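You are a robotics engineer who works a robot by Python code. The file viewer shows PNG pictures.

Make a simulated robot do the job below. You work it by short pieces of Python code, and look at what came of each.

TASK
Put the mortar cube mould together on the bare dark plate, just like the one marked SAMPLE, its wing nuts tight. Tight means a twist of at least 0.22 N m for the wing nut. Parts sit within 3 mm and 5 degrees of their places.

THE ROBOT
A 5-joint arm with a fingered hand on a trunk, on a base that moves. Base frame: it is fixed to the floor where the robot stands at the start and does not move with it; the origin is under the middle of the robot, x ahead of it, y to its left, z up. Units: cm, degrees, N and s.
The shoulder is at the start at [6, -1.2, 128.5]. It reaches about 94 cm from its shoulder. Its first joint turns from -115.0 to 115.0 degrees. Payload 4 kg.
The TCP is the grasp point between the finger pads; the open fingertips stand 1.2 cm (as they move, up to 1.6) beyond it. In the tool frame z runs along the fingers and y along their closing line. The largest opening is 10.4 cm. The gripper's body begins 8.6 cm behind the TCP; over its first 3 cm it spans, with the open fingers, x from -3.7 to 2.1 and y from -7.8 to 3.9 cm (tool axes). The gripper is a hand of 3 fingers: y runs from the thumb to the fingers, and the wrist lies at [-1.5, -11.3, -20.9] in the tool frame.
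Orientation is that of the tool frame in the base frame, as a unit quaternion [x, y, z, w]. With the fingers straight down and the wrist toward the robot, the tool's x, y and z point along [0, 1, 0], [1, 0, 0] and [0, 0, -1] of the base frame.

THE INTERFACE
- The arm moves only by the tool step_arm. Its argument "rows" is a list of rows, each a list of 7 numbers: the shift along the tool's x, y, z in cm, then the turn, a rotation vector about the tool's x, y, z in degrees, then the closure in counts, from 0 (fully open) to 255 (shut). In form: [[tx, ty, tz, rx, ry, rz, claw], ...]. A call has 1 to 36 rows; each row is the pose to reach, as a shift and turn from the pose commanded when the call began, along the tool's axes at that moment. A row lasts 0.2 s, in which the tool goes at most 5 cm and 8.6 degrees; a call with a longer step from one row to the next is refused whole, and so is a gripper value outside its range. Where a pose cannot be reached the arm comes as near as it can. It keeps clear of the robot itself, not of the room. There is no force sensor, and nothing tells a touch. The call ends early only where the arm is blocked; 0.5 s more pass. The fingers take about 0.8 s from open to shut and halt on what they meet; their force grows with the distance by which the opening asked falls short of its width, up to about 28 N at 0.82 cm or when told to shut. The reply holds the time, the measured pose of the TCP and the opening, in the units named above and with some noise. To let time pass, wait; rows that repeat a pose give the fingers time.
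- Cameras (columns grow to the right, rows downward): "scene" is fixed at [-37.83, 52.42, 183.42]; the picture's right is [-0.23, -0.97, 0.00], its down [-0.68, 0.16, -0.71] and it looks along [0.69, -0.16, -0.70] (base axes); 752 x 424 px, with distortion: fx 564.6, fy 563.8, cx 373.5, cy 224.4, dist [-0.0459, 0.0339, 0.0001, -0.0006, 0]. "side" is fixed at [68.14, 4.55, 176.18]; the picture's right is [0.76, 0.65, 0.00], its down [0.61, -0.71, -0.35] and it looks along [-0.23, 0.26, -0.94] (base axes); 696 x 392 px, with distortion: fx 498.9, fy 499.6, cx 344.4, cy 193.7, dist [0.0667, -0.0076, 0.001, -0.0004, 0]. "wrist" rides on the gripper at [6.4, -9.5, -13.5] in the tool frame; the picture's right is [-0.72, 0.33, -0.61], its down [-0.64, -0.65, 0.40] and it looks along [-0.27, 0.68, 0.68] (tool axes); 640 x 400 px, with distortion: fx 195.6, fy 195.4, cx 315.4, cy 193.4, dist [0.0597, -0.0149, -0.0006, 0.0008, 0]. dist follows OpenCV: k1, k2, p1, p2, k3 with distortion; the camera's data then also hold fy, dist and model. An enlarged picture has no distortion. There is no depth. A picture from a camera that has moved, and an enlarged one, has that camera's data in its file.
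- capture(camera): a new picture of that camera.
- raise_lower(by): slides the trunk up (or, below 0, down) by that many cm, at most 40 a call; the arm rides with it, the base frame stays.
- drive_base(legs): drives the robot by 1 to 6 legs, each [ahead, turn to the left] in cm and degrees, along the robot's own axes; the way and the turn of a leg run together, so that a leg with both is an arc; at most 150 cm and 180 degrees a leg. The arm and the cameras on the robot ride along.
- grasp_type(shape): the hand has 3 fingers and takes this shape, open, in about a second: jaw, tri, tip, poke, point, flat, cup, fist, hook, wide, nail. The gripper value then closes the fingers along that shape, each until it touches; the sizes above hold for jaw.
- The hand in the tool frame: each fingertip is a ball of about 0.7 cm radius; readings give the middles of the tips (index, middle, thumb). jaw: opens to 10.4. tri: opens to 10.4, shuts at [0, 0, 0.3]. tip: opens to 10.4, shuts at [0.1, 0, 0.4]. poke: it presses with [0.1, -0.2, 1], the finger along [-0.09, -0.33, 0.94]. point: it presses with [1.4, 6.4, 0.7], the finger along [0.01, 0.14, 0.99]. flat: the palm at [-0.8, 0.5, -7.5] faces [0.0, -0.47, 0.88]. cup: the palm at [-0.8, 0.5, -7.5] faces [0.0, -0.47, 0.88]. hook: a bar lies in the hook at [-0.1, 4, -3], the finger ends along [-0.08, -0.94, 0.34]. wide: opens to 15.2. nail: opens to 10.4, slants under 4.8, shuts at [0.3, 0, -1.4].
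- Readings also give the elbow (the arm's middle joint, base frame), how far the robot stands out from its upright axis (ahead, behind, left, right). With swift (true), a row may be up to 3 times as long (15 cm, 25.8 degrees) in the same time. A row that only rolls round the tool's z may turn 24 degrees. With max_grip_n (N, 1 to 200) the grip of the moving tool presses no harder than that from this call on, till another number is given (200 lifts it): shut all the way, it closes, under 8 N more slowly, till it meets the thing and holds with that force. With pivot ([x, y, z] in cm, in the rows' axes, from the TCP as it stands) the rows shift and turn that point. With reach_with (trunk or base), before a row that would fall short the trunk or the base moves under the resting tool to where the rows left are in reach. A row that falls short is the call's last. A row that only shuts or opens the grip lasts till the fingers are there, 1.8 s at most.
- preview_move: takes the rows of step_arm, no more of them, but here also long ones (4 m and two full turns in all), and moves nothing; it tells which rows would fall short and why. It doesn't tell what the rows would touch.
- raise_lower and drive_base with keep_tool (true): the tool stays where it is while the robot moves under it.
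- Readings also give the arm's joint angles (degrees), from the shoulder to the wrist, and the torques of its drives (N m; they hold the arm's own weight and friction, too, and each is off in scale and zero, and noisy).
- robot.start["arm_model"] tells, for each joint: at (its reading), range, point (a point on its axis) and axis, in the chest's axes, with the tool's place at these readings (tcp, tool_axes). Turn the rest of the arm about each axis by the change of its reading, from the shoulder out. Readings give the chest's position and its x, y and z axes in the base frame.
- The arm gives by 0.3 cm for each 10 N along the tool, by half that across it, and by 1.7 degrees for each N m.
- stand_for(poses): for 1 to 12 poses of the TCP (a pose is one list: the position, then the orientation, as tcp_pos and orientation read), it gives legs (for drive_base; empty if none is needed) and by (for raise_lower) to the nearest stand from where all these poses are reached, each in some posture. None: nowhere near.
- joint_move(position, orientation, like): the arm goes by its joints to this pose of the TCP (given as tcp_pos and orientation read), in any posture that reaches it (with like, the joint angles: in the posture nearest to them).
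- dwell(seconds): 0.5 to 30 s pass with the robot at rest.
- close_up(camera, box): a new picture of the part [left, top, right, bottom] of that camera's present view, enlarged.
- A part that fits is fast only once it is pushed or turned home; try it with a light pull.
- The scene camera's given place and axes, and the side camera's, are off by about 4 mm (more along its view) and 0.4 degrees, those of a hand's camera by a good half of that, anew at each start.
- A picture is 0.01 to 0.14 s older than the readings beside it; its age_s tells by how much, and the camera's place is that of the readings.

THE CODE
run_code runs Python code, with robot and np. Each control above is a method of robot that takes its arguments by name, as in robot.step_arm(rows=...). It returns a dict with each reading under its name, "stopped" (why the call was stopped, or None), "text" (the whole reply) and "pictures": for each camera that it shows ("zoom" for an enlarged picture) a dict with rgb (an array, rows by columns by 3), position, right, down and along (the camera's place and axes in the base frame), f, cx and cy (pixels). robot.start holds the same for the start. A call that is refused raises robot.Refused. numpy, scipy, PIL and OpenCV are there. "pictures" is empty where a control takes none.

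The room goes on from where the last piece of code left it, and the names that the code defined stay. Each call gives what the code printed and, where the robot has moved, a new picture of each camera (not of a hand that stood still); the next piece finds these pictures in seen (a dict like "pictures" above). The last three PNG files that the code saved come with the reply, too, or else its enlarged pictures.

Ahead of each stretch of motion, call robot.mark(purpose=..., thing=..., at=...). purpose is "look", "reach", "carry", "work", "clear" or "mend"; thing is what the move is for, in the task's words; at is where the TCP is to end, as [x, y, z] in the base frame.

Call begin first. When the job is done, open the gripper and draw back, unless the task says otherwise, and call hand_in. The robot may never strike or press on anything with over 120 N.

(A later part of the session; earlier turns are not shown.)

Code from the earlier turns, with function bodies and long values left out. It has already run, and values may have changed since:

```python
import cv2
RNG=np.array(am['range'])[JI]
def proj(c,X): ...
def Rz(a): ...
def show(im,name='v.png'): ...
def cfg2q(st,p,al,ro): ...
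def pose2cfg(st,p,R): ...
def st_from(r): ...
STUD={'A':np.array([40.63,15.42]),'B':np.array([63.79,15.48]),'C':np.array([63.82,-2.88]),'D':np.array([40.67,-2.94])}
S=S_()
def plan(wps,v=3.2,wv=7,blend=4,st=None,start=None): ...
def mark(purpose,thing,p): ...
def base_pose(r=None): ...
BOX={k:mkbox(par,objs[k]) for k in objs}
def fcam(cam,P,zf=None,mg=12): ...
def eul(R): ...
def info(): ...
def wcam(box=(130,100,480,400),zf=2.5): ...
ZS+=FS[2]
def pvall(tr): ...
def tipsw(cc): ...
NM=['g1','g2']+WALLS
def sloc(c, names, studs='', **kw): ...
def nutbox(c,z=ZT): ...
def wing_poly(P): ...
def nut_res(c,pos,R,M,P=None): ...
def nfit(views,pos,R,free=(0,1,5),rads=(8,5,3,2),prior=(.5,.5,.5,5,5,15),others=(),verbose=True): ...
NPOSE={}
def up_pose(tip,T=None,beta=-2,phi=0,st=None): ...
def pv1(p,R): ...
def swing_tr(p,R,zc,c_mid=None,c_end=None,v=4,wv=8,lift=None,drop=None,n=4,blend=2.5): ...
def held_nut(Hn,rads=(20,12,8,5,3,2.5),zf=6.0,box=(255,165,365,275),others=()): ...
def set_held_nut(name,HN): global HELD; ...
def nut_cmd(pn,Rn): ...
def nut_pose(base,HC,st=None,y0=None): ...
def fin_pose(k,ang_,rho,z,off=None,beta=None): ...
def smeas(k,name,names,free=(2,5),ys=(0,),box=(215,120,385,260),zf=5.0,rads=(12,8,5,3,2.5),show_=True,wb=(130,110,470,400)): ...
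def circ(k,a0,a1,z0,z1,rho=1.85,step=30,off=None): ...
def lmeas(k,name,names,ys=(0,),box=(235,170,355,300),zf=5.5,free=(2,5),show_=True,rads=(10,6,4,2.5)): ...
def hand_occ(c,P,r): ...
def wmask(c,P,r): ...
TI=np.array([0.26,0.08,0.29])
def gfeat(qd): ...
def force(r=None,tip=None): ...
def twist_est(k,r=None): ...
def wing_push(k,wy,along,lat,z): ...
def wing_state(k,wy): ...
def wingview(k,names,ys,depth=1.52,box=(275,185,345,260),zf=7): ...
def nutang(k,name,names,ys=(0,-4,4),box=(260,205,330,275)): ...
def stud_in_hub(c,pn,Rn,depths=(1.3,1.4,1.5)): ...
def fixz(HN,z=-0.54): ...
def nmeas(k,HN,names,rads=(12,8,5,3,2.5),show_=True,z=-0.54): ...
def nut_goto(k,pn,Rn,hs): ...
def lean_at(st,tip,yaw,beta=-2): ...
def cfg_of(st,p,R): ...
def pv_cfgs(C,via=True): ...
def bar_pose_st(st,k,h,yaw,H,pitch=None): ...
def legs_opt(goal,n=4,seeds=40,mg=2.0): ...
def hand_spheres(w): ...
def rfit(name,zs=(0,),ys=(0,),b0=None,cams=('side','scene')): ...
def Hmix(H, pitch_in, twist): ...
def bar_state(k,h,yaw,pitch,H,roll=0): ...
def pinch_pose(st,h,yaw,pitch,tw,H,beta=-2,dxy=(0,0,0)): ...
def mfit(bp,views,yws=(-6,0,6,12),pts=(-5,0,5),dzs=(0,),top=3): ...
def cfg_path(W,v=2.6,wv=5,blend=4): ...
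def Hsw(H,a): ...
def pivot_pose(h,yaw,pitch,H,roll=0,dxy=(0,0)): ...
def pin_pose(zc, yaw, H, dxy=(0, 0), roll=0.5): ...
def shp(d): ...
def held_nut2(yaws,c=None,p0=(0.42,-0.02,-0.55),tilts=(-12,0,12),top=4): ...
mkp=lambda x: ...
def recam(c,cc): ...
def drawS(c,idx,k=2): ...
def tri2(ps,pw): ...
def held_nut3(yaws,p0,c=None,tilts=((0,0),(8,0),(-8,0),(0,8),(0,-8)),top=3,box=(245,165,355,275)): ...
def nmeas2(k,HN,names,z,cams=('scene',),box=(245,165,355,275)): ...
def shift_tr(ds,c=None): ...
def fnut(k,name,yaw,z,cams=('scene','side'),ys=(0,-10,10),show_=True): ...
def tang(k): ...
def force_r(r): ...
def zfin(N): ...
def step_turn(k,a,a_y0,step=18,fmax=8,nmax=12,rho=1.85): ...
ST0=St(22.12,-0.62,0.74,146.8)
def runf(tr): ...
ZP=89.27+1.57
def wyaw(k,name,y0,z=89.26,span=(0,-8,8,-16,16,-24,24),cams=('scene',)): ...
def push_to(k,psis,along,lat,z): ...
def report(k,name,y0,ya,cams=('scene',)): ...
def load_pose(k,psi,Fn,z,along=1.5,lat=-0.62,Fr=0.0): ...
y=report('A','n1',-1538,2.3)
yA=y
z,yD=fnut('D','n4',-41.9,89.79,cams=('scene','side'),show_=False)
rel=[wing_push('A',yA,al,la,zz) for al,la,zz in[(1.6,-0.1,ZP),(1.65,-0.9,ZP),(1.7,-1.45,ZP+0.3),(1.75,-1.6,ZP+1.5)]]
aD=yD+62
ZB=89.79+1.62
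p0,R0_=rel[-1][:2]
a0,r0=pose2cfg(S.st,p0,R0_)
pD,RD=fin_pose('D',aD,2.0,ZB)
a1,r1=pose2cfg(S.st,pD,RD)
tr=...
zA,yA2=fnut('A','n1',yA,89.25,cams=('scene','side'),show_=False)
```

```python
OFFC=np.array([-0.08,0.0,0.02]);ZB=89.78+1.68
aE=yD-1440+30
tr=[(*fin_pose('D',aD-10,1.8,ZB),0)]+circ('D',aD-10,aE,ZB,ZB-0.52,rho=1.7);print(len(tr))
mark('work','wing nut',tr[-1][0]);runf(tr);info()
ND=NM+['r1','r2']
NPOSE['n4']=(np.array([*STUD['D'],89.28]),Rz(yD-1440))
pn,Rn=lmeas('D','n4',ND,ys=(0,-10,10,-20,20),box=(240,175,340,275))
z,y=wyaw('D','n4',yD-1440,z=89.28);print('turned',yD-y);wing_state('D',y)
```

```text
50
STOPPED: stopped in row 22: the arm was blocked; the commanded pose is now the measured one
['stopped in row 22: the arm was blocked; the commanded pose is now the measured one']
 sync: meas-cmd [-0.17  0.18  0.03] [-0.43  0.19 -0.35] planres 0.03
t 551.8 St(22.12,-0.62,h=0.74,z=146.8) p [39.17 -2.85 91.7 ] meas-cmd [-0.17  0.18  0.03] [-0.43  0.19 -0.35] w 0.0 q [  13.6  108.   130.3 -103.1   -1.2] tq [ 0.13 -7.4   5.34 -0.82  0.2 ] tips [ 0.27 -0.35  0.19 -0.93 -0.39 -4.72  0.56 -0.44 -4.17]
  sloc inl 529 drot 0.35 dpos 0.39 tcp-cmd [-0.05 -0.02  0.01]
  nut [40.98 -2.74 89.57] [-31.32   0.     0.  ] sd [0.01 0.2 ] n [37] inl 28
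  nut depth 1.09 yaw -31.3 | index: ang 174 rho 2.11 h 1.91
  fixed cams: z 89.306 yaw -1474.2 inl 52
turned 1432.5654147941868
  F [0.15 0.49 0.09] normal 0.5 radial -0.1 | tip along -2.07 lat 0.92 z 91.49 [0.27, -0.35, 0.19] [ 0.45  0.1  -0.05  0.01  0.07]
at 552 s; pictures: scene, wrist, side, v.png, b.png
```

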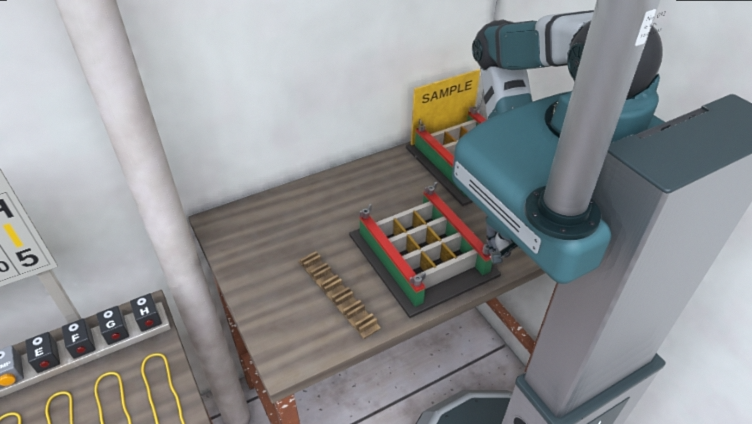

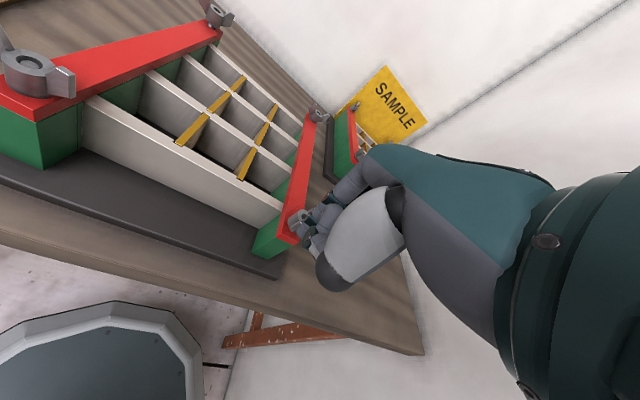

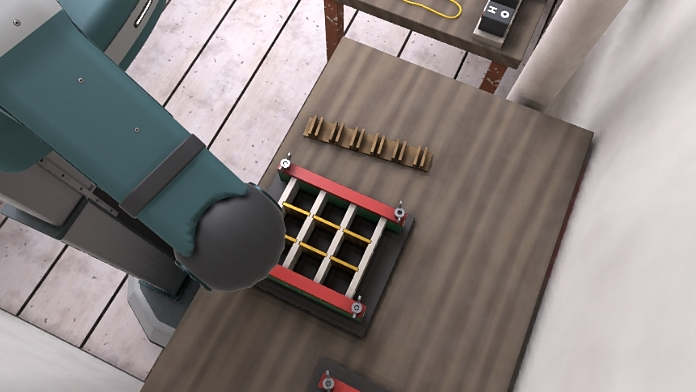

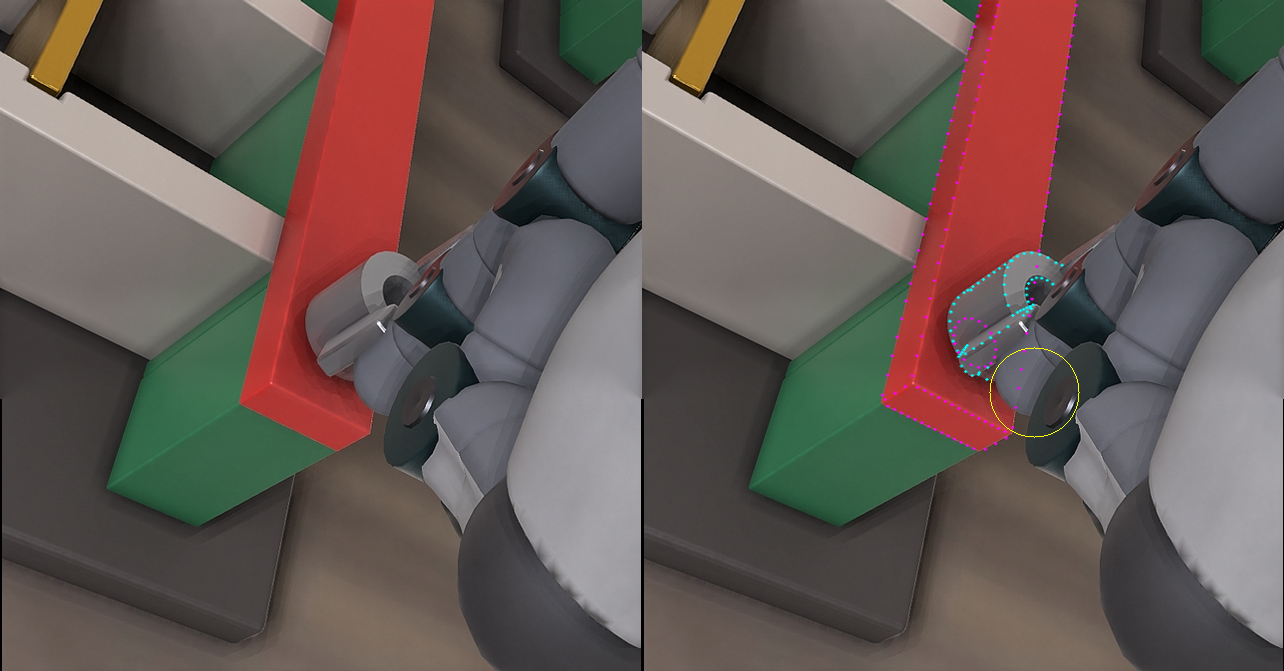

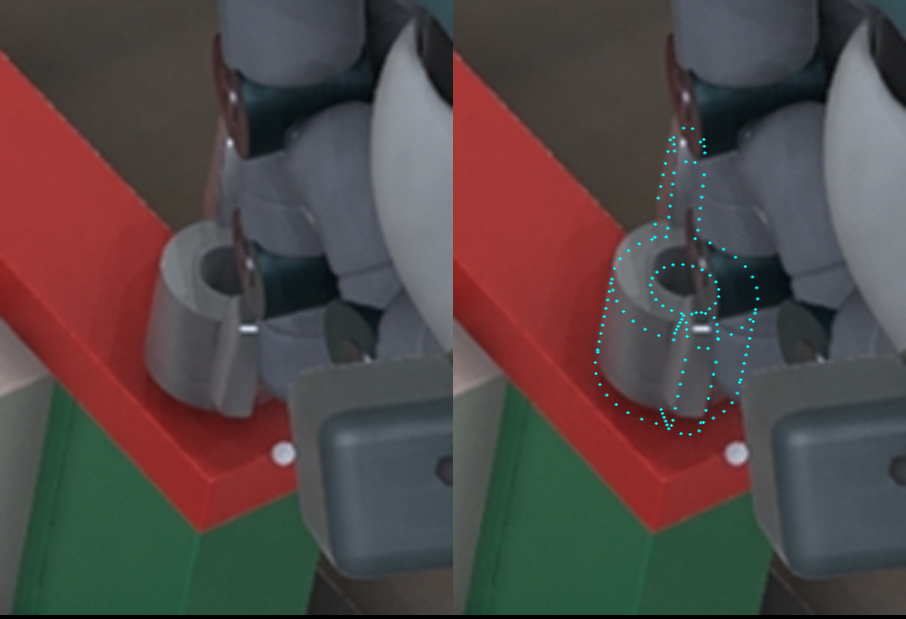

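```python
print(S.r['text']);print(base_pose(),st_from(S.r))
for r in S.log[-4:]: print(r['time_s'],r['robot x, y, heading'],r['chest position'],r['joint angles'],r['elbow'])
print(RNG)
print(np.array([cfg2q(ST0,p,*pose2cfg(ST0,p,R)) for p,R,c in tr[14:26]]).round(1))
a=robot.close_up(camera='scene',box=[430,0,700,300])['pictures']['zoom']['rgb'];show(a,'a.png')
```

```text
time_s: 551.8
tcp_pos: [38.3, 7.85, 91.73]
orientation: [0.684, 0.726, 0.043, 0.054]
grip_width: 0.0
shape: poke
fingertips: [[0.27, -0.35, 0.19], [-0.93, -0.39, -4.72], [0.56, -0.44, -4.17]]
joint angles: [13.6, 108.0, 0.0, 130.3, 0.0, -103.1, -1.2]
joint torques: [0.13, -7.4, 0.06, 5.34, -0.01, -0.82, 0.2]
elbow: [52.61, 6.9, 132.81]
joints allow a turn about the tool's z of: [0.0, 0.0]
trunk travel left (down, up): [-98.1, 0.9]
robot x, y, heading: [15.86, 3.64, 16.1]
stands out: [44.0, 28.6, 32.6, 32.6]
chest position: [15.57, 4.05, 146.82]
chest axes: [[0.9603, 0.279, 0.0], [-0.279, 0.9603, -0.0036], [-0.0011, 0.0035, 1.0]]
stopped in row 22: the arm was blocked; the commanded pose is now the measured one
[16.26 -0.73  0.6 ] St(22.09,-0.19,h=0.70,z=146.8)
543.3 [15.87, 3.64, 16.1] [16.17, 3.68, 146.87] [-34.1, 100.9, 0.0, 126.9, 0.0, -93.8, -0.2] [42.32, 30.15, 136.56]
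544.6 [15.84, 3.64, 16.1] [15.76, 3.59, 146.89] [-30.6, 96.6, 0.0, 129.1, 0.0, -90.6, 0.0] [43.98, 29.66, 139.18]
547.0 [15.86, 3.64, 16.1] [15.79, 3.57, 146.89] [9.4, 103.3, 0.0, 129.2, 0.0, -97.4, -0.2] [53.34, 9.1, 135.15]
551.8 [15.86, 3.64, 16.1] [15.57, 4.05, 146.82] [13.6, 108.0, 0.0, 130.3, 0.0, -103.1, -1.2] [52.61, 6.9, 132.81]
[[-112.   112. ]
 [ -18.   155. ]
 [   2.   147. ]
 [-115.3  115.3]
 [-172.   172. ]]
[[  15.2  103.8  129.1  -97.9   -0. ]
 [  17.   104.8  129.3  -99.1   -0. ]
 [  17.6  106.   129.5 -100.5   -0. ]
 [  16.9  107.2  129.7 -101.9   -0. ]
 [  14.8  108.   129.7 -102.8   -0. ]
 [  12.   108.2  129.7 -102.9   -0. ]
 [   9.3  107.6  129.6 -102.2   -0. ]
 [   7.7  106.5  129.5 -101.    -0. ]
 [   7.4  105.3  129.2  -99.5   -0. ]
 [   8.4  104.2  129.   -98.2   -0. ]
 [  10.4  103.6  128.8  -97.4   -0. ]
 [  12.8  103.5  128.8  -97.2   -0. ]]
at 552 s; pictures: a.png
```

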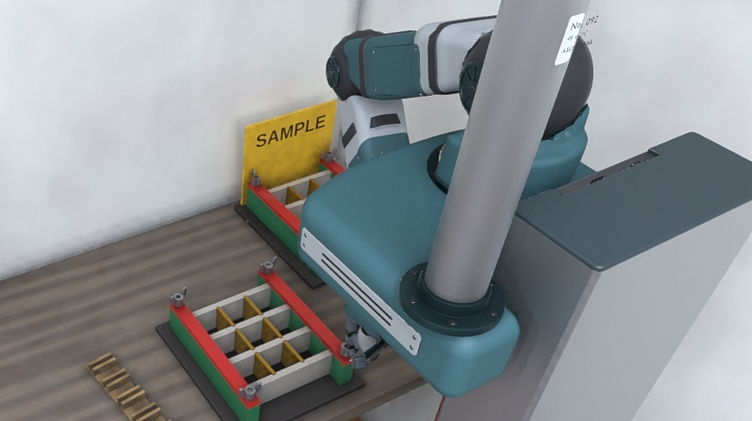

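```python
for r in S.log[-36:]:
    print(r['time_s'],r['chest position'],np.array(r['chest axes'])[2][:2],r['joint angles'][0],r['joint torques'][0])
pc=robot.capture(camera='scene');print({k:v for k,v in pc.items() if k not in('pictures',)})
pn,Rn=lmeas('D','n4',ND,ys=(0,-10,10),box=(260,185,340,265),zf=7)
```

```text
504.7 [15.72, 3.65, 146.81] [0. 0.] -36.2 -0.46
505.9 [15.72, 3.64, 146.81] [0. 0.] -36.2 -0.23
507.5 [15.73, 3.64, 146.81] [0. 0.] -39.0 -0.75
509.1 [15.71, 3.64, 146.81] [0. 0.] -39.1 -0.61
510.5 [15.72, 3.65, 146.81] [0. 0.] -37.8 -0.23
518.2 [15.68, 3.66, 146.81] [-0.  0.] -37.8 0.23
520.5 [15.7, 3.61, 146.81] [-0. -0.] -37.5 -0.77
521.4 [15.68, 3.66, 146.81] [-0.  0.] -35.2 -0.01
522.1 [15.74, 3.63, 146.81] [0. 0.] -36.6 -0.85
522.8 [15.7, 3.62, 146.81] [-0.  0.] -37.9 -0.85
523.5 [15.71, 3.62, 146.81] [-0.  0.] -39.0 -0.68
524.4 [15.7, 3.65, 146.81] [-0.  0.] -39.8 -0.17
525.1 [15.68, 3.61, 146.81] [-0. -0.] -40.3 -0.37
525.7 [15.69, 3.63, 146.81] [-0.  0.] -40.2 -0.32
526.4 [15.68, 3.65, 146.81] [-0.  0.] -39.9 0.17
527.2 [15.7, 3.65, 146.81] [-0.  0.] -39.1 -0.34
528.0 [15.69, 3.64, 146.81] [-0.  0.] -38.1 0.14
528.6 [15.69, 3.65, 146.81] [-0.  0.] -37.1 0.17
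529.4 [15.72, 3.66, 146.81] [0. 0.] -36.0 -0.14
530.0 [15.74, 3.69, 146.81] [0. 0.] -34.8 0.0
530.8 [15.83, 3.7, 146.76] [0. 0.] -33.6 -0.69
531.4 [15.97, 3.73, 146.87] [0. 0.] -32.8 -1.72
532.2 [15.92, 3.72, 146.87] [0. 0.] -32.2 -2.35
532.9 [16.0, 3.65, 146.79] [ 0. -0.] -31.9 -4.07
534.6 [15.92, 3.69, 146.76] [0. 0.] -33.9 -1.46
536.6 [15.71, 3.58, 146.89] [0. 0.] -37.6 -0.1
537.7 [15.69, 3.59, 146.89] [-0.  0.] -33.9 0.28
538.6 [15.72, 3.62, 146.89] [0. 0.] -33.7 0.05
539.5 [15.76, 3.76, 146.84] [0. 0.] -33.7 -0.26
540.4 [15.85, 3.88, 146.78] [0. 0.] -33.7 -3.33
541.5 [15.83, 3.92, 146.78] [0. 0.] -32.9 -0.95
542.5 [15.98, 3.66, 146.88] [0. 0.] -33.6 -2.92
543.3 [16.17, 3.68, 146.87] [0. 0.] -34.1 -4.6
544.6 [15.76, 3.59, 146.89] [-0.  0.] -30.6 -0.35
547.0 [15.79, 3.57, 146.89] [0. 0.] 9.4 -0.84
551.8 [15.57, 4.05, 146.82] [-0.  0.] 13.6 0.13
{'stopped': None, 'text': 'taken', 'taken': ''}
  sloc inl 516 drot 0.34 dpos 0.40 tcp-cmd [-0.05 -0.02  0.  ]
  nut [40.98 -2.74 89.51] [-42.23   0.     0.  ] sd [0.01 0.24] n [24] inl 20
  nut depth 1.15 yaw -42.2 | index: ang 174 rho 2.11 h 1.99
at 552 s; pictures: v.png
```

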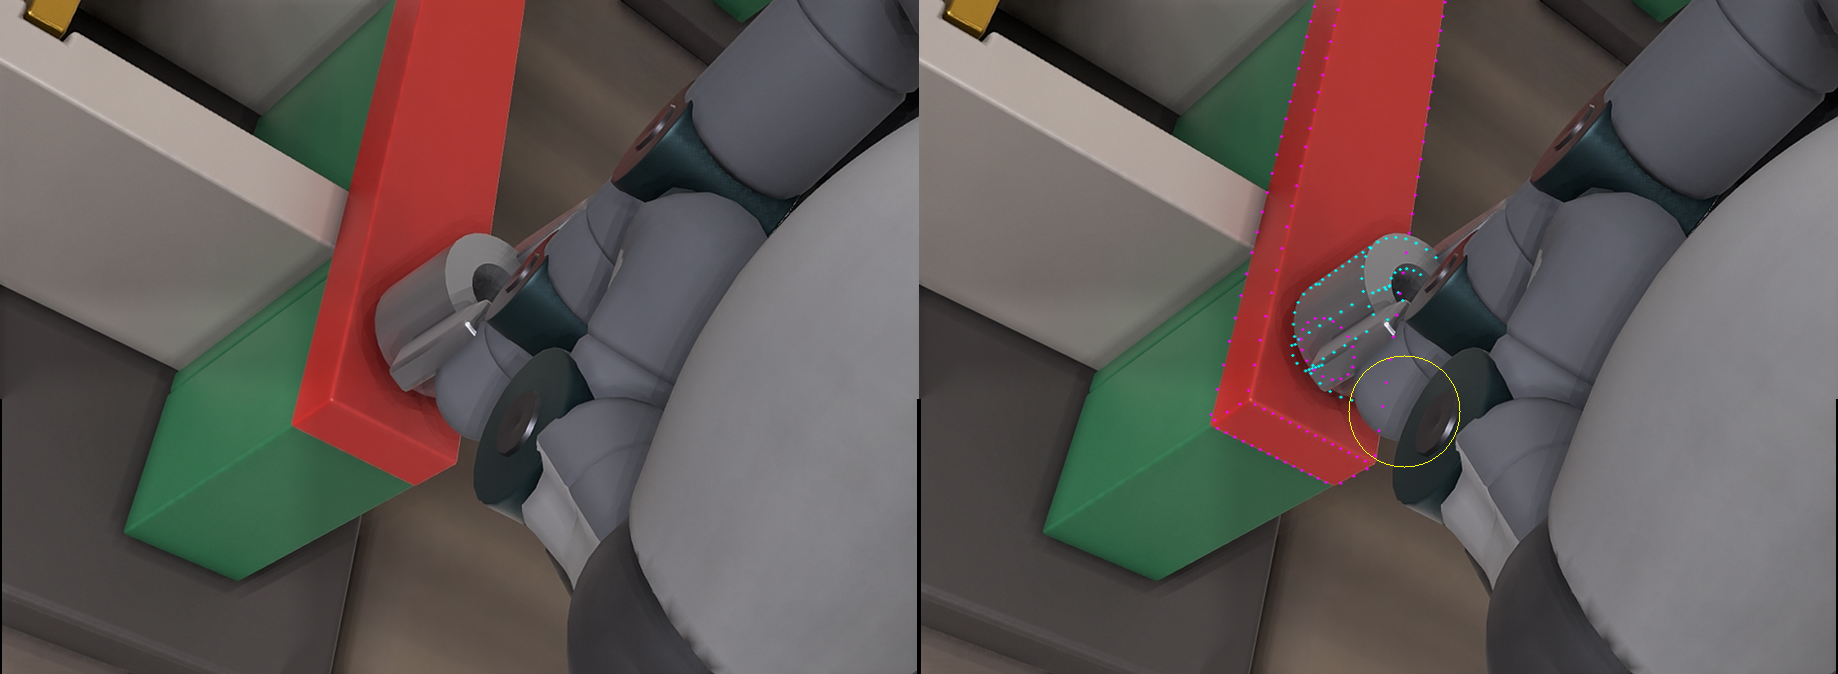

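```python
z,y=fnut('D','n4',-571.3,89.6,cams=('scene',),ys=(0,-4,4));print('turned',yD-y,'expected z',89.783-0.125*(yD-y)/360)
cs=fcam('scene',nutbox(STUD['D'],ZS-1.4),6,14)
pp,RR=nfit([(cs,None)],*NPOSE['n4'],free=(1,2,3,4,5),rads=(3,2),prior=(.05,.1,.3,4,4,15))
for k in ('r2','g1','r1','g2'):
    vs,bb=rfit(k,b0=BOX[k]);print(k,bb[0]-BOX[k][0])
```

```text
fixed cams: z 89.614 yaw -574.0 inl 59
turned 532.4141517326331 expected z 89.59813397509284
  nut [40.97 -2.7  89.61] [146.    -0.91  -0.71] sd [0.01 0.02 0.8  0.74 0.33] n [72] inl 71
  rfit 233 [52.64 -2.7  88.74] [ 0.12  0.04 -0.45]
r2 [ 0.09 -0.01  0.02]
  rfit 228 [52.56 -2.74 85.82] [-179.88    0.12    0.94]
g1 [-0.09  0.04  0.1 ]
  rfit 344 [52.53 15.61 88.72] [-0.08 -0.1  -1.63]
r1 [-0.03 -0.04  0.  ]
  rfit 306 [52.52 15.61 85.79] [-0.08  0.05 -0.11]
g2 [-0.05 -0.1   0.07]
at 552 s; pictures: b.png
```

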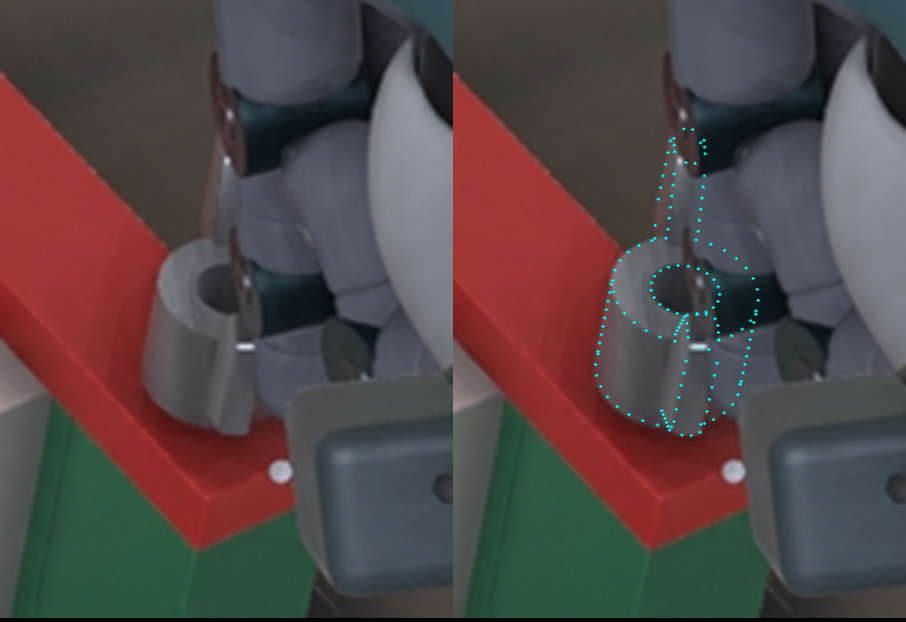

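```python
OFFC=np.array([-0.05,0.0,0.02])
def zfinD(N): return 89.783+1.76-0.125*min(N,1500)/360
def step_turn(k,a,a_y0,zf,step=18,fmax=7,nmax=12,rho=1.85):
    for i in range(nmax):
        a-=step;N=a_y0+28-a
        if not runf([(*fin_pose(k,a,rho,zf(N)),0)]): break
        ft,F,an,rh=tang(k);print('  a %.0f (%.0f) N~%.0f  Ft %.1f F %s tip ang %.0f rho %.2f'%(a,a%360,N,ft,F.round(1),an%360,rh),S.r['fingertips'][0],S.r['time_s'],S.r['chest position'])
        if np.linalg.norm(F)>fmax: break
    return a
aD=step_turn('D',-540,yD,zfinD,step=18,nmax=3,fmax=8)
z,y=wyaw('D','n4',aD-32,z=89.59);print('turned',yD-y)
```

```text
a -558 (162) N~544  Ft 2.9 F [-0.4 -2.9 -0.2] tip ang 164 rho 2.11 [0.24, -0.25, 0.29] 552.5 [15.81, 3.61, 146.66]
  a -576 (144) N~562  Ft 3.2 F [-1.7 -2.8  1.2] tip ang 152 rho 1.97 [0.23, -0.07, 0.31] 553.1 [15.83, 3.57, 146.85]
  a -594 (126) N~580  Ft 1.8 F [-1.5 -1.   0. ] tip ang 132 rho 2.04 [0.23, -0.07, 0.31] 553.8 [15.72, 3.53, 146.85]
  fixed cams: z 89.588 yaw -626.0 inl 29
turned 584.3886948818181
at 554 s; pictures: scene, wrist, side, b.png
```

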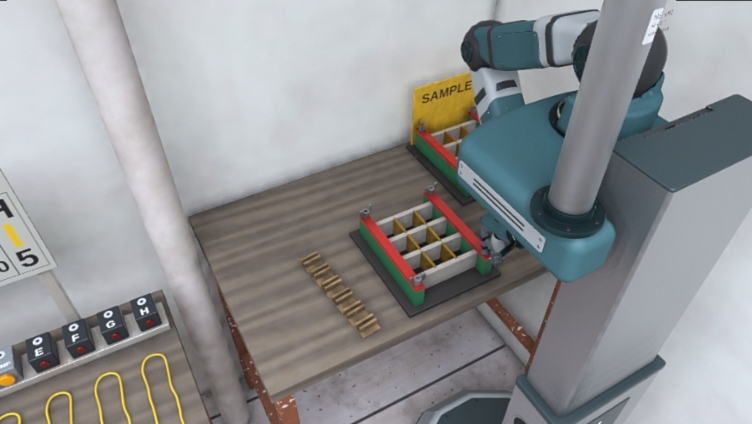

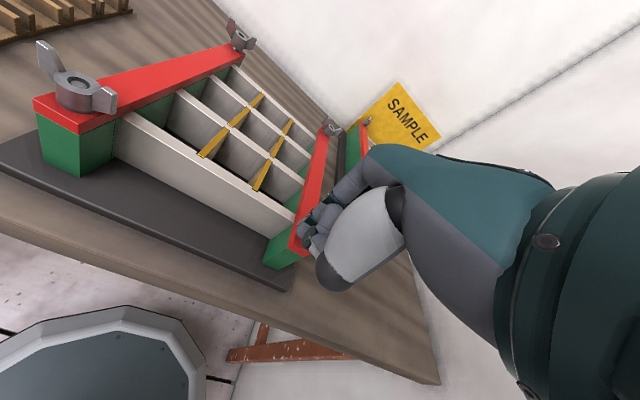

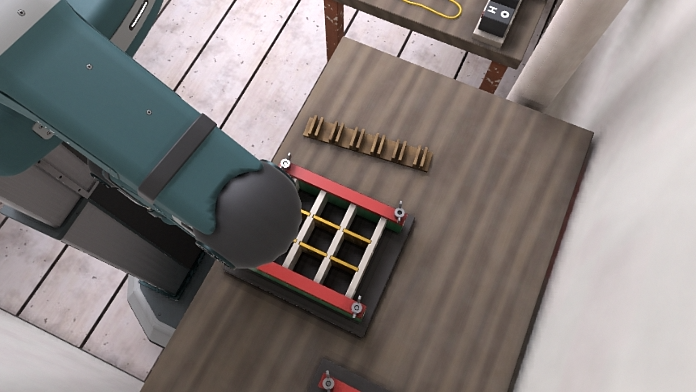

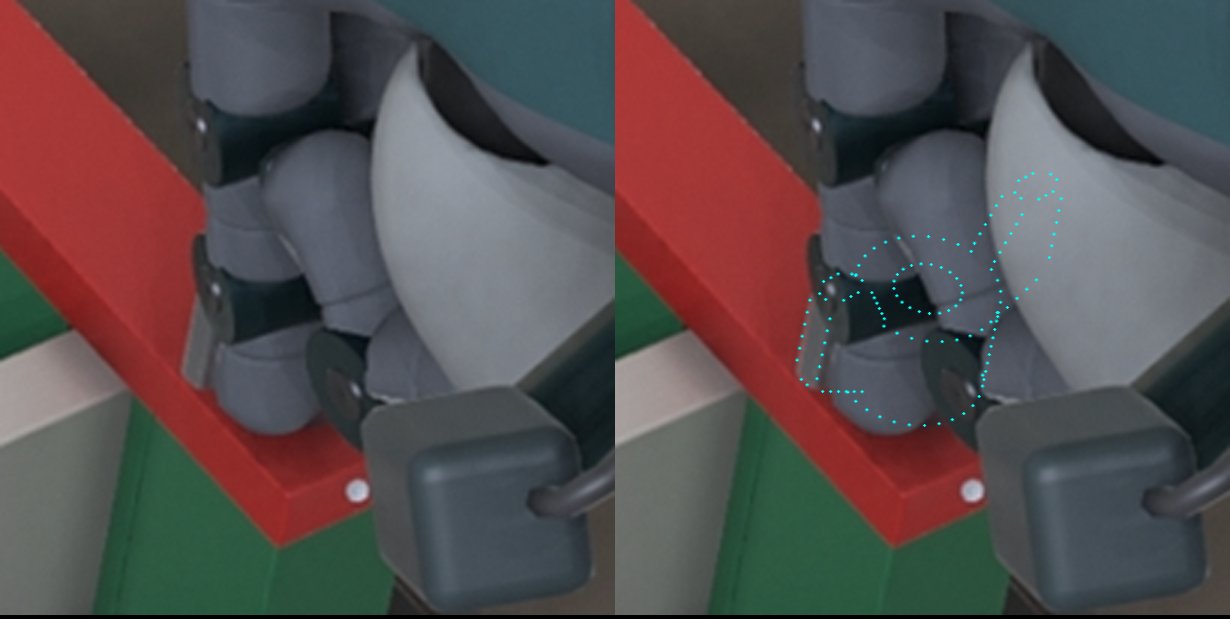

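```python
cb=wcam((130,110,470,400),3.0);cc=sloc(cb,ND,'');c_=recam(wcam((280,185,360,265),7.0),cc)
cs=fcam('scene',nutbox(STUD['D'],ZS-1.4),6,14)
Pd=cc['tp']+cc['tR']@[1.1,0.6,-1.45]
def crop(c,P,h,k):
    q=proj(c,P[None])[0];x,y=q.astype(int);im=cv2.resize(c['rgb'][y-h:y+h,x-h:x+h],None,fx=k,fy=k,interpolation=cv2.INTER_CUBIC);im=np.clip(im*1.6,0,255).astype(np.uint8)
    for d,col in(((0,0,0),(255,255,0)),):
        qq=(proj(c,(P+cc['tR']@d)[None])[0]-[x-h,y-h]+0.5)*k;cv2.drawMarker(im,tuple(qq.astype(int)),col,cv2.MARKER_CROSS,12,1)
    return im,(x-h,y-h,k)
i1,o1=crop(cs,Pd,70,5);i2,o2=crop(c_,Pd,175,2);show(np.hstack([i1,i2]));print(o1,o2,S.r['fingertips'][0],tipsw(cc)[0][2]-89.58)
```

```text
sloc inl 581 drot 0.07 dpos 0.19 tcp-cmd [-0.13 -0.04  0.05]
(np.int64(276), np.int64(130), 5) (np.int64(228), np.int64(94), 2) [0.23, -0.07, 0.31] 1.7479588426294583
at 554 s; pictures: v.png
```

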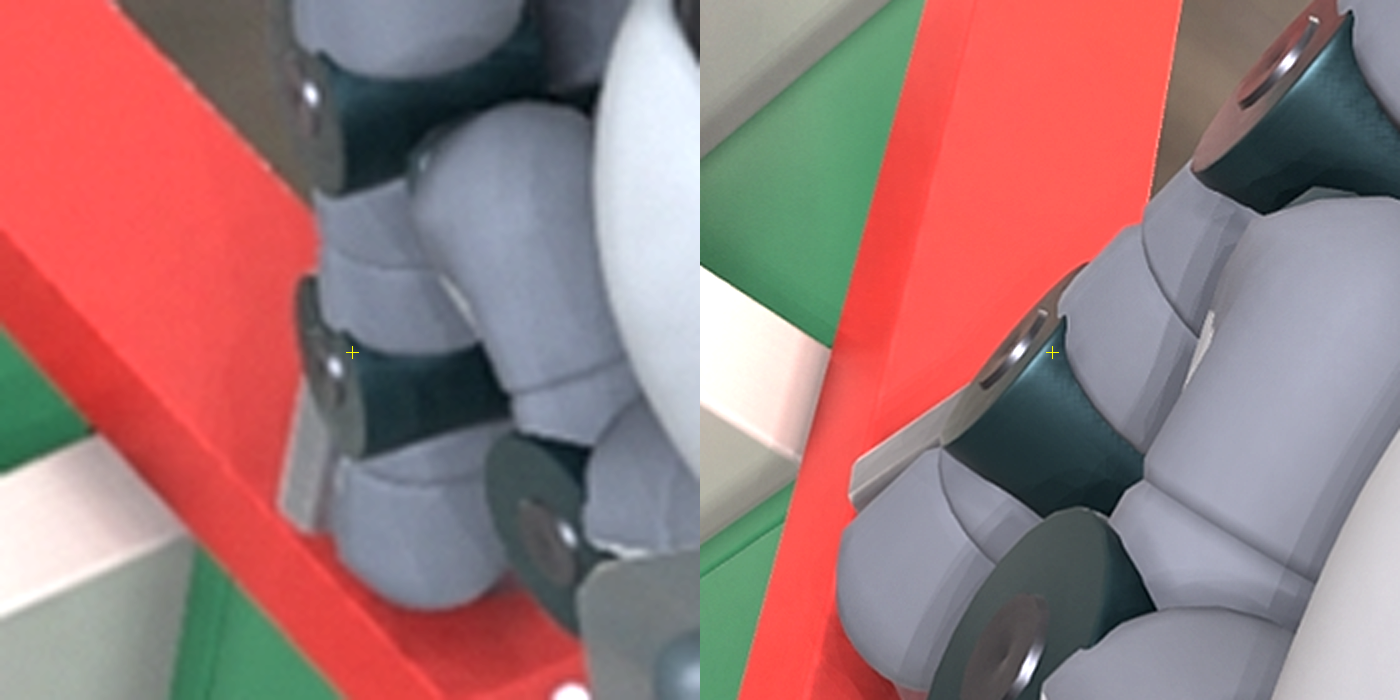

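```python
def spin_tr(k,a0,a1,y0,z0,h=1.87,rho=1.85,step=26,end=(1.68,1.68)):
    n=int(np.ceil(abs(a1-a0)/step));out=[]
    for a in np.linspace(a0,a1,n+1)[1:]:
        N=y0+28-a;t=np.clip(1-(a-a1)/70,0,1)
        out.append((*fin_pose(k,a,rho+(end[0]-rho)*t,z0-0.125*max(N,0)/360+h+(end[1]-h)*t),0))
    return out
aE=yD-1440+30
tr=spin_tr('D',aD,aE,yD,89.783);print(len(tr),aE%360)
ok=runf(tr);info()
z,y=wyaw('D','n4',yD-1440,z=89.28);print('turned',yD-y,'expected z',89.783-0.125*(yD-y)/360);wing_state('D',y)
pn,Rn=lmeas('D','n4',ND,ys=(0,-5,5),box=(240,175,340,275))
```

```text
33 348.39367422285295
t 560.9 St(22.12,-0.62,h=0.74,z=146.8) p [42.5  -3.31 91.22] meas-cmd [-0.17  0.12  0.04] [ 0.03 -0.13  0.04] w 0.0 q [ 12.2 104.  128.4 -97.3   0.1] tq [ 0.13 -8.75  4.7  -0.7  -0.05] tips [ 0.21  0.3   0.36 -0.93 -0.39 -4.72  0.56 -0.44 -4.17]
  fixed cams: z 89.354 yaw -1473.3 inl 44
turned 1431.7023154921949 expected z 89.2858811404541
  F [0.34 3.75 1.05] normal 3.3 radial -1.8 | tip along 1.62 lat -0.69 z 90.95 [0.21, 0.3, 0.36] [-0.25 -0.51  0.25  0.08 -0.06]
  sloc inl 511 drot 0.04 dpos 0.11 tcp-cmd [-0.13  0.07  0.01]
  nut [40.98 -2.74 89.31] [-33.98   0.     0.  ] sd [0.01 0.14] n [67] inl 56
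  nut depth 1.36 yaw -34.0 | index: ang -11 rho 1.81 h 1.62
at 561 s; pictures: scene, wrist, side, b.png, v.png
```

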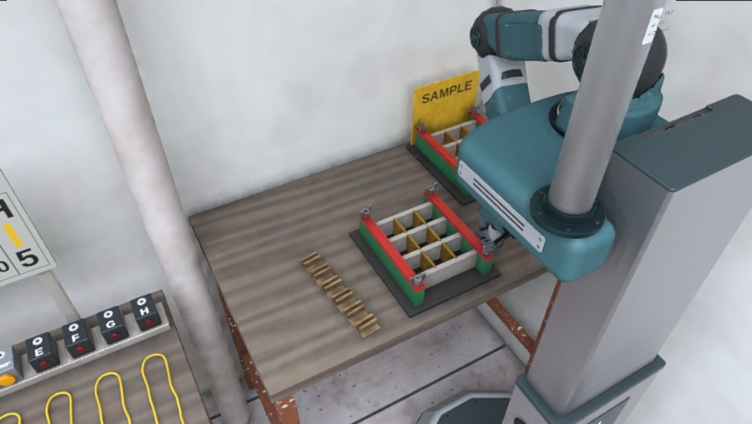

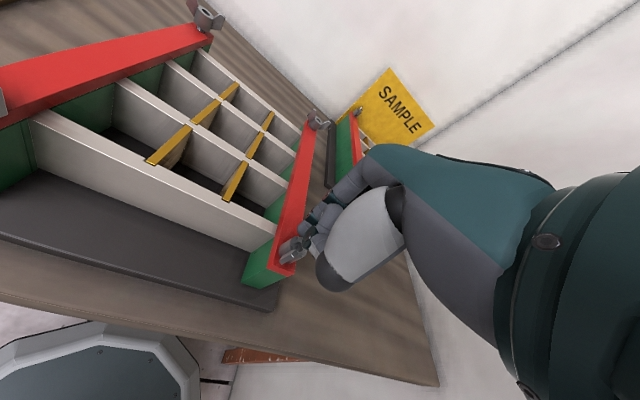

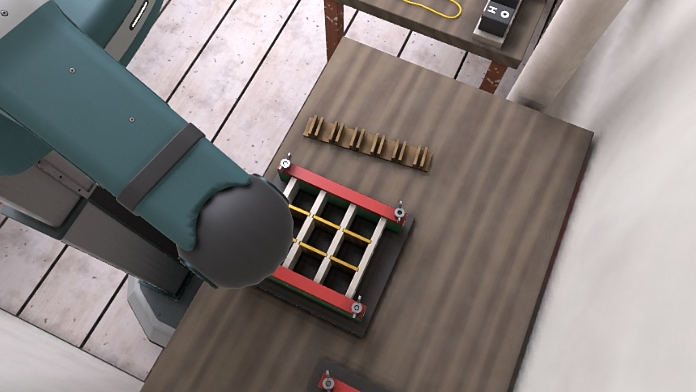

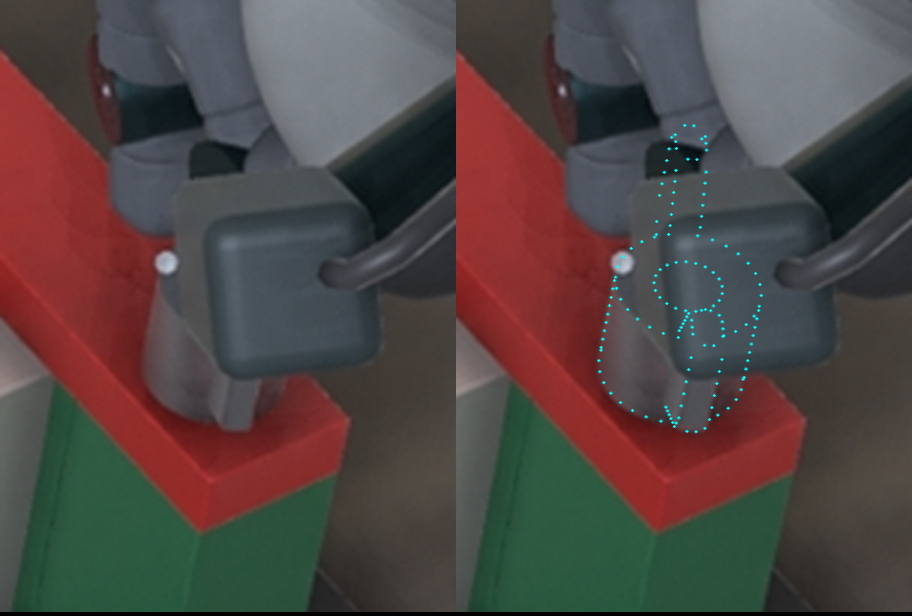

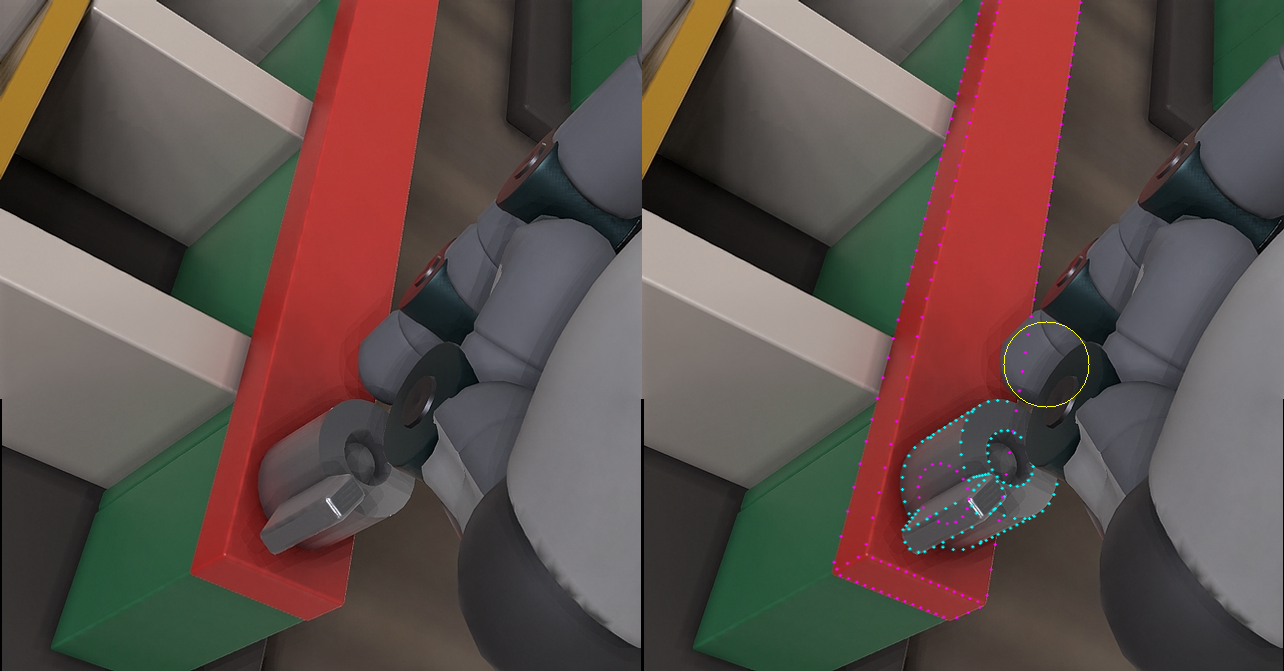

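```python
pn,Rn=nutang('D','n4',ND,box=(265,215,325,275))
c=lmeas.c
show(stud_in_hub(c,pn,Rn,depths=(1.25,1.312,1.374,1.43)),'a.png')
```

```text
sloc inl 513 drot 0.04 dpos 0.11 tcp-cmd [-0.13  0.07  0.01]
  nut [41.03 -2.77 89.23] [-33.33   0.     0.  ] sd [0.02 0.02 0.03 0.15] n [61] inl 60
  nut depth 1.43 yaw -33.3 | index: ang -11 rho 1.77 h 1.66
at 561 s; pictures: v.png, a.png
```

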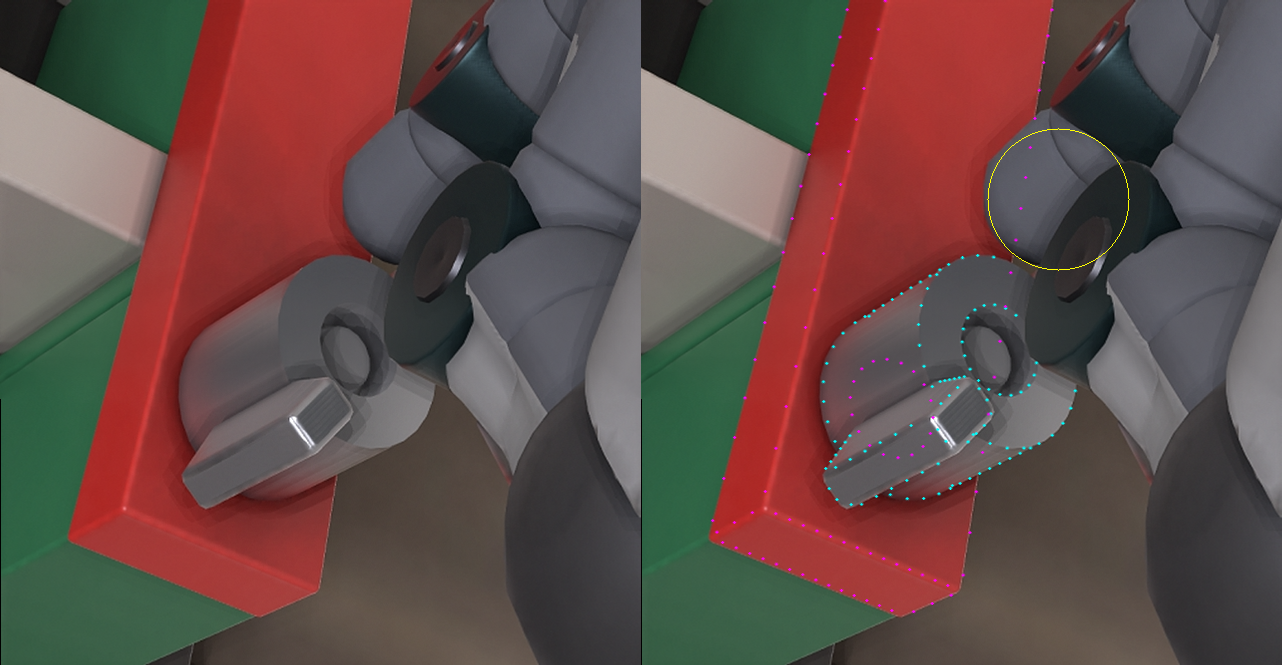

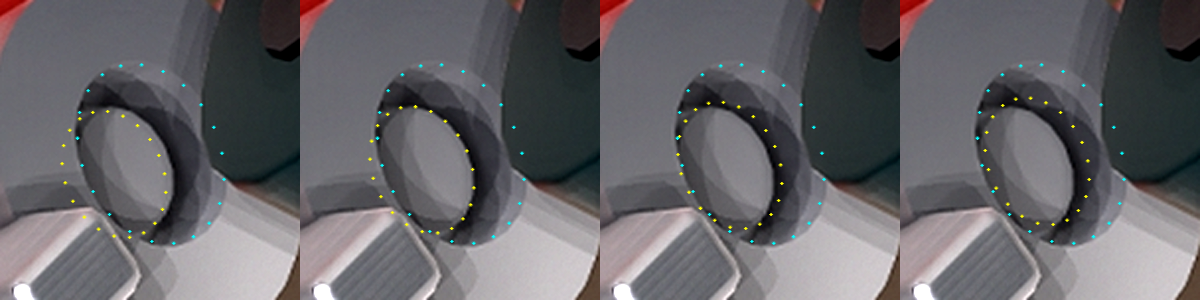

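```python
ZP=89.26+1.62
def reportW(k,name,N0,ya,names,span=(0,-7,7,-14,14)):
    NPOSE[name]=(np.array([*STUD[k],89.26]),Rz(ya-N0))
    pn,Rn=lmeas(k,name,names,ys=span,box=(250,185,340,275),zf=6,free=(0,1,2,5));y=eul(Rn)[0];y=(ya-N0)+(y-(ya-N0)+90)%180-90
    F,P=force();d=tipsw(lmeas.c)[0]-pn;print('  turned %.0f, twist from the drives %.2f N m'%(ya-y,(d[0]*F[1]-d[1]*F[0])/100));wing_state(k,y);return y
tr=[load_pose('D',yD-N,F,ZP,along=1.35,lat=-0.72) for N,F in[(1448,2),(1466,3.5),(1484,5),(1498,7)]]
runf(tr);y=reportW('D','n4',1492,yD,ND)
```

```text
sloc inl 463 drot 0.18 dpos 0.10 tcp-cmd [ 0.01 -0.01  0.1 ]
  nut [40.97 -2.7  89.35] [-117.92    0.      0.  ] sd [0.02 0.02 0.03 0.42] n [77] inl 70
  nut depth 1.31 yaw -117.9 | index: ang -90 rho 1.56 h 1.66
  turned 1516, twist from the drives 0.06 N m
  F [3.61 0.37 0.22] normal 3.0 radial -2.0 | tip along 1.31 lat -0.77 z 91.02 [0.06, 0.47, 0.32] [-0.02 -0.07  0.04  0.01 -0.  ]
at 562 s; pictures: scene, wrist, side, v.png
```

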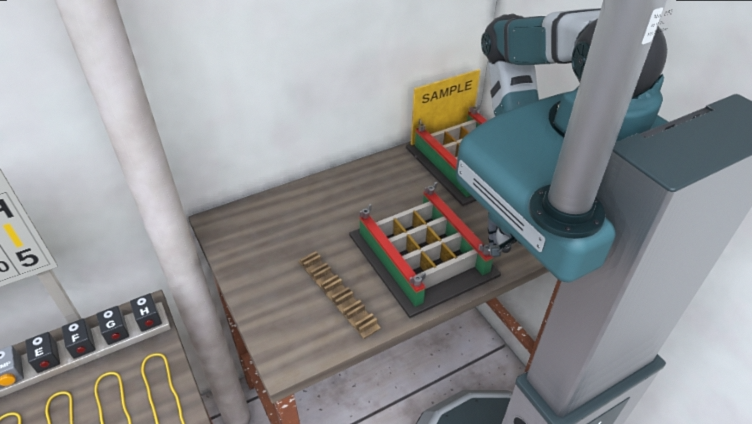

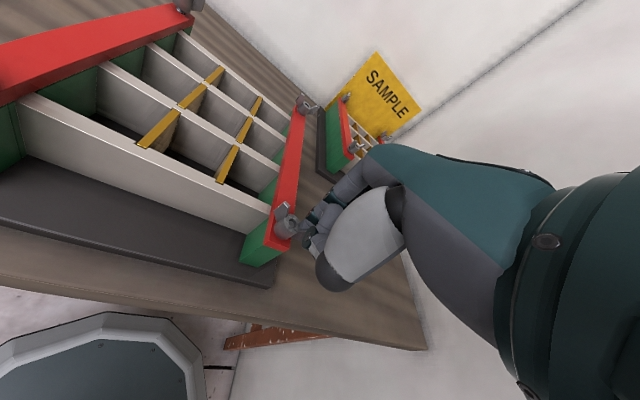

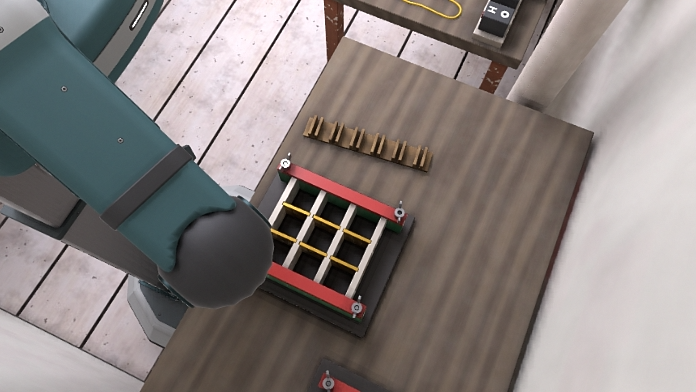

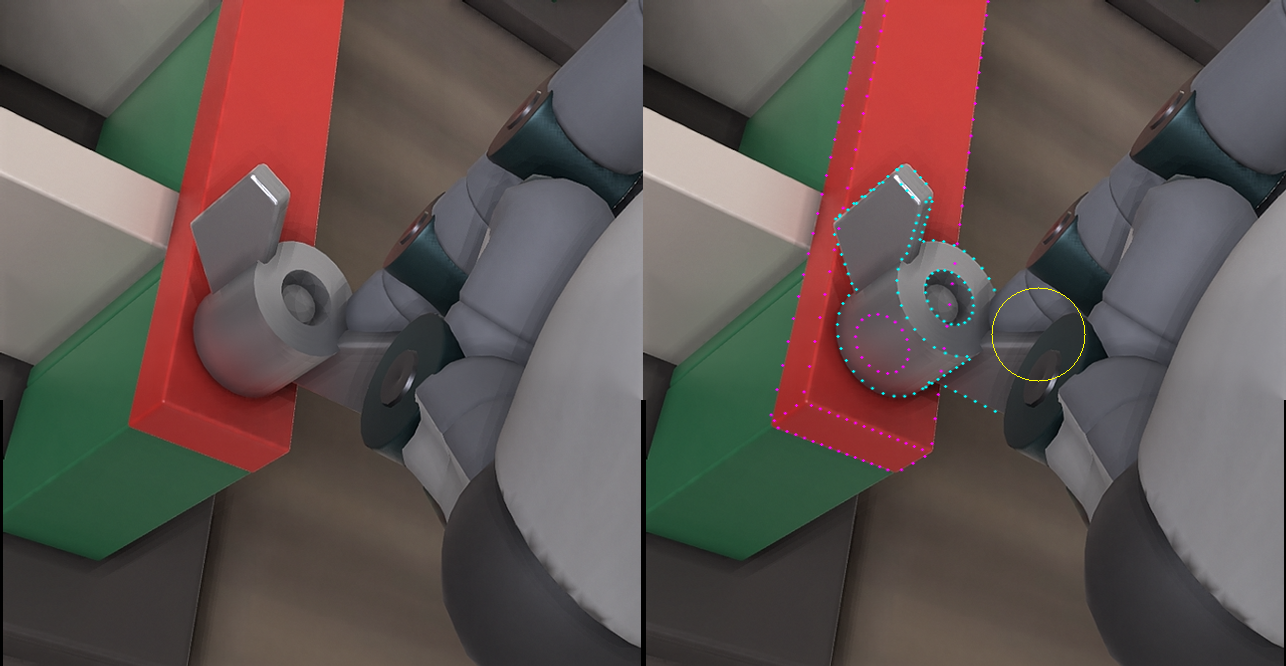

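```python
z,y2=wyaw('D','n4',y,z=89.3,span=(0,-4,4));print('if no skip z',89.783-0.125*(yD-y2)/360,'one skip',89.783-0.125*(yD-y2-180)/360)
pn,Rn=nutang('D','n4',ND,box=(268,205,328,265))
show(stud_in_hub(lmeas.c,pn,Rn,depths=(1.28,1.34,1.40,1.46)),'a.png')
```

```text
fixed cams: z 89.338 yaw -1557.7 inl 71
if no skip z 89.25659567127069 one skip 89.31909567127069
  sloc inl 458 drot 0.18 dpos 0.10 tcp-cmd [ 0.01 -0.    0.11]
  nut [40.97 -2.71 89.3 ] [-118.8    0.     0. ] sd [0.02 0.01 0.02 0.29] n [63] inl 57
  nut depth 1.36 yaw -118.8 | index: ang -91 rho 1.54 h 1.69
at 562 s; pictures: b.png, v.png, a.png
```

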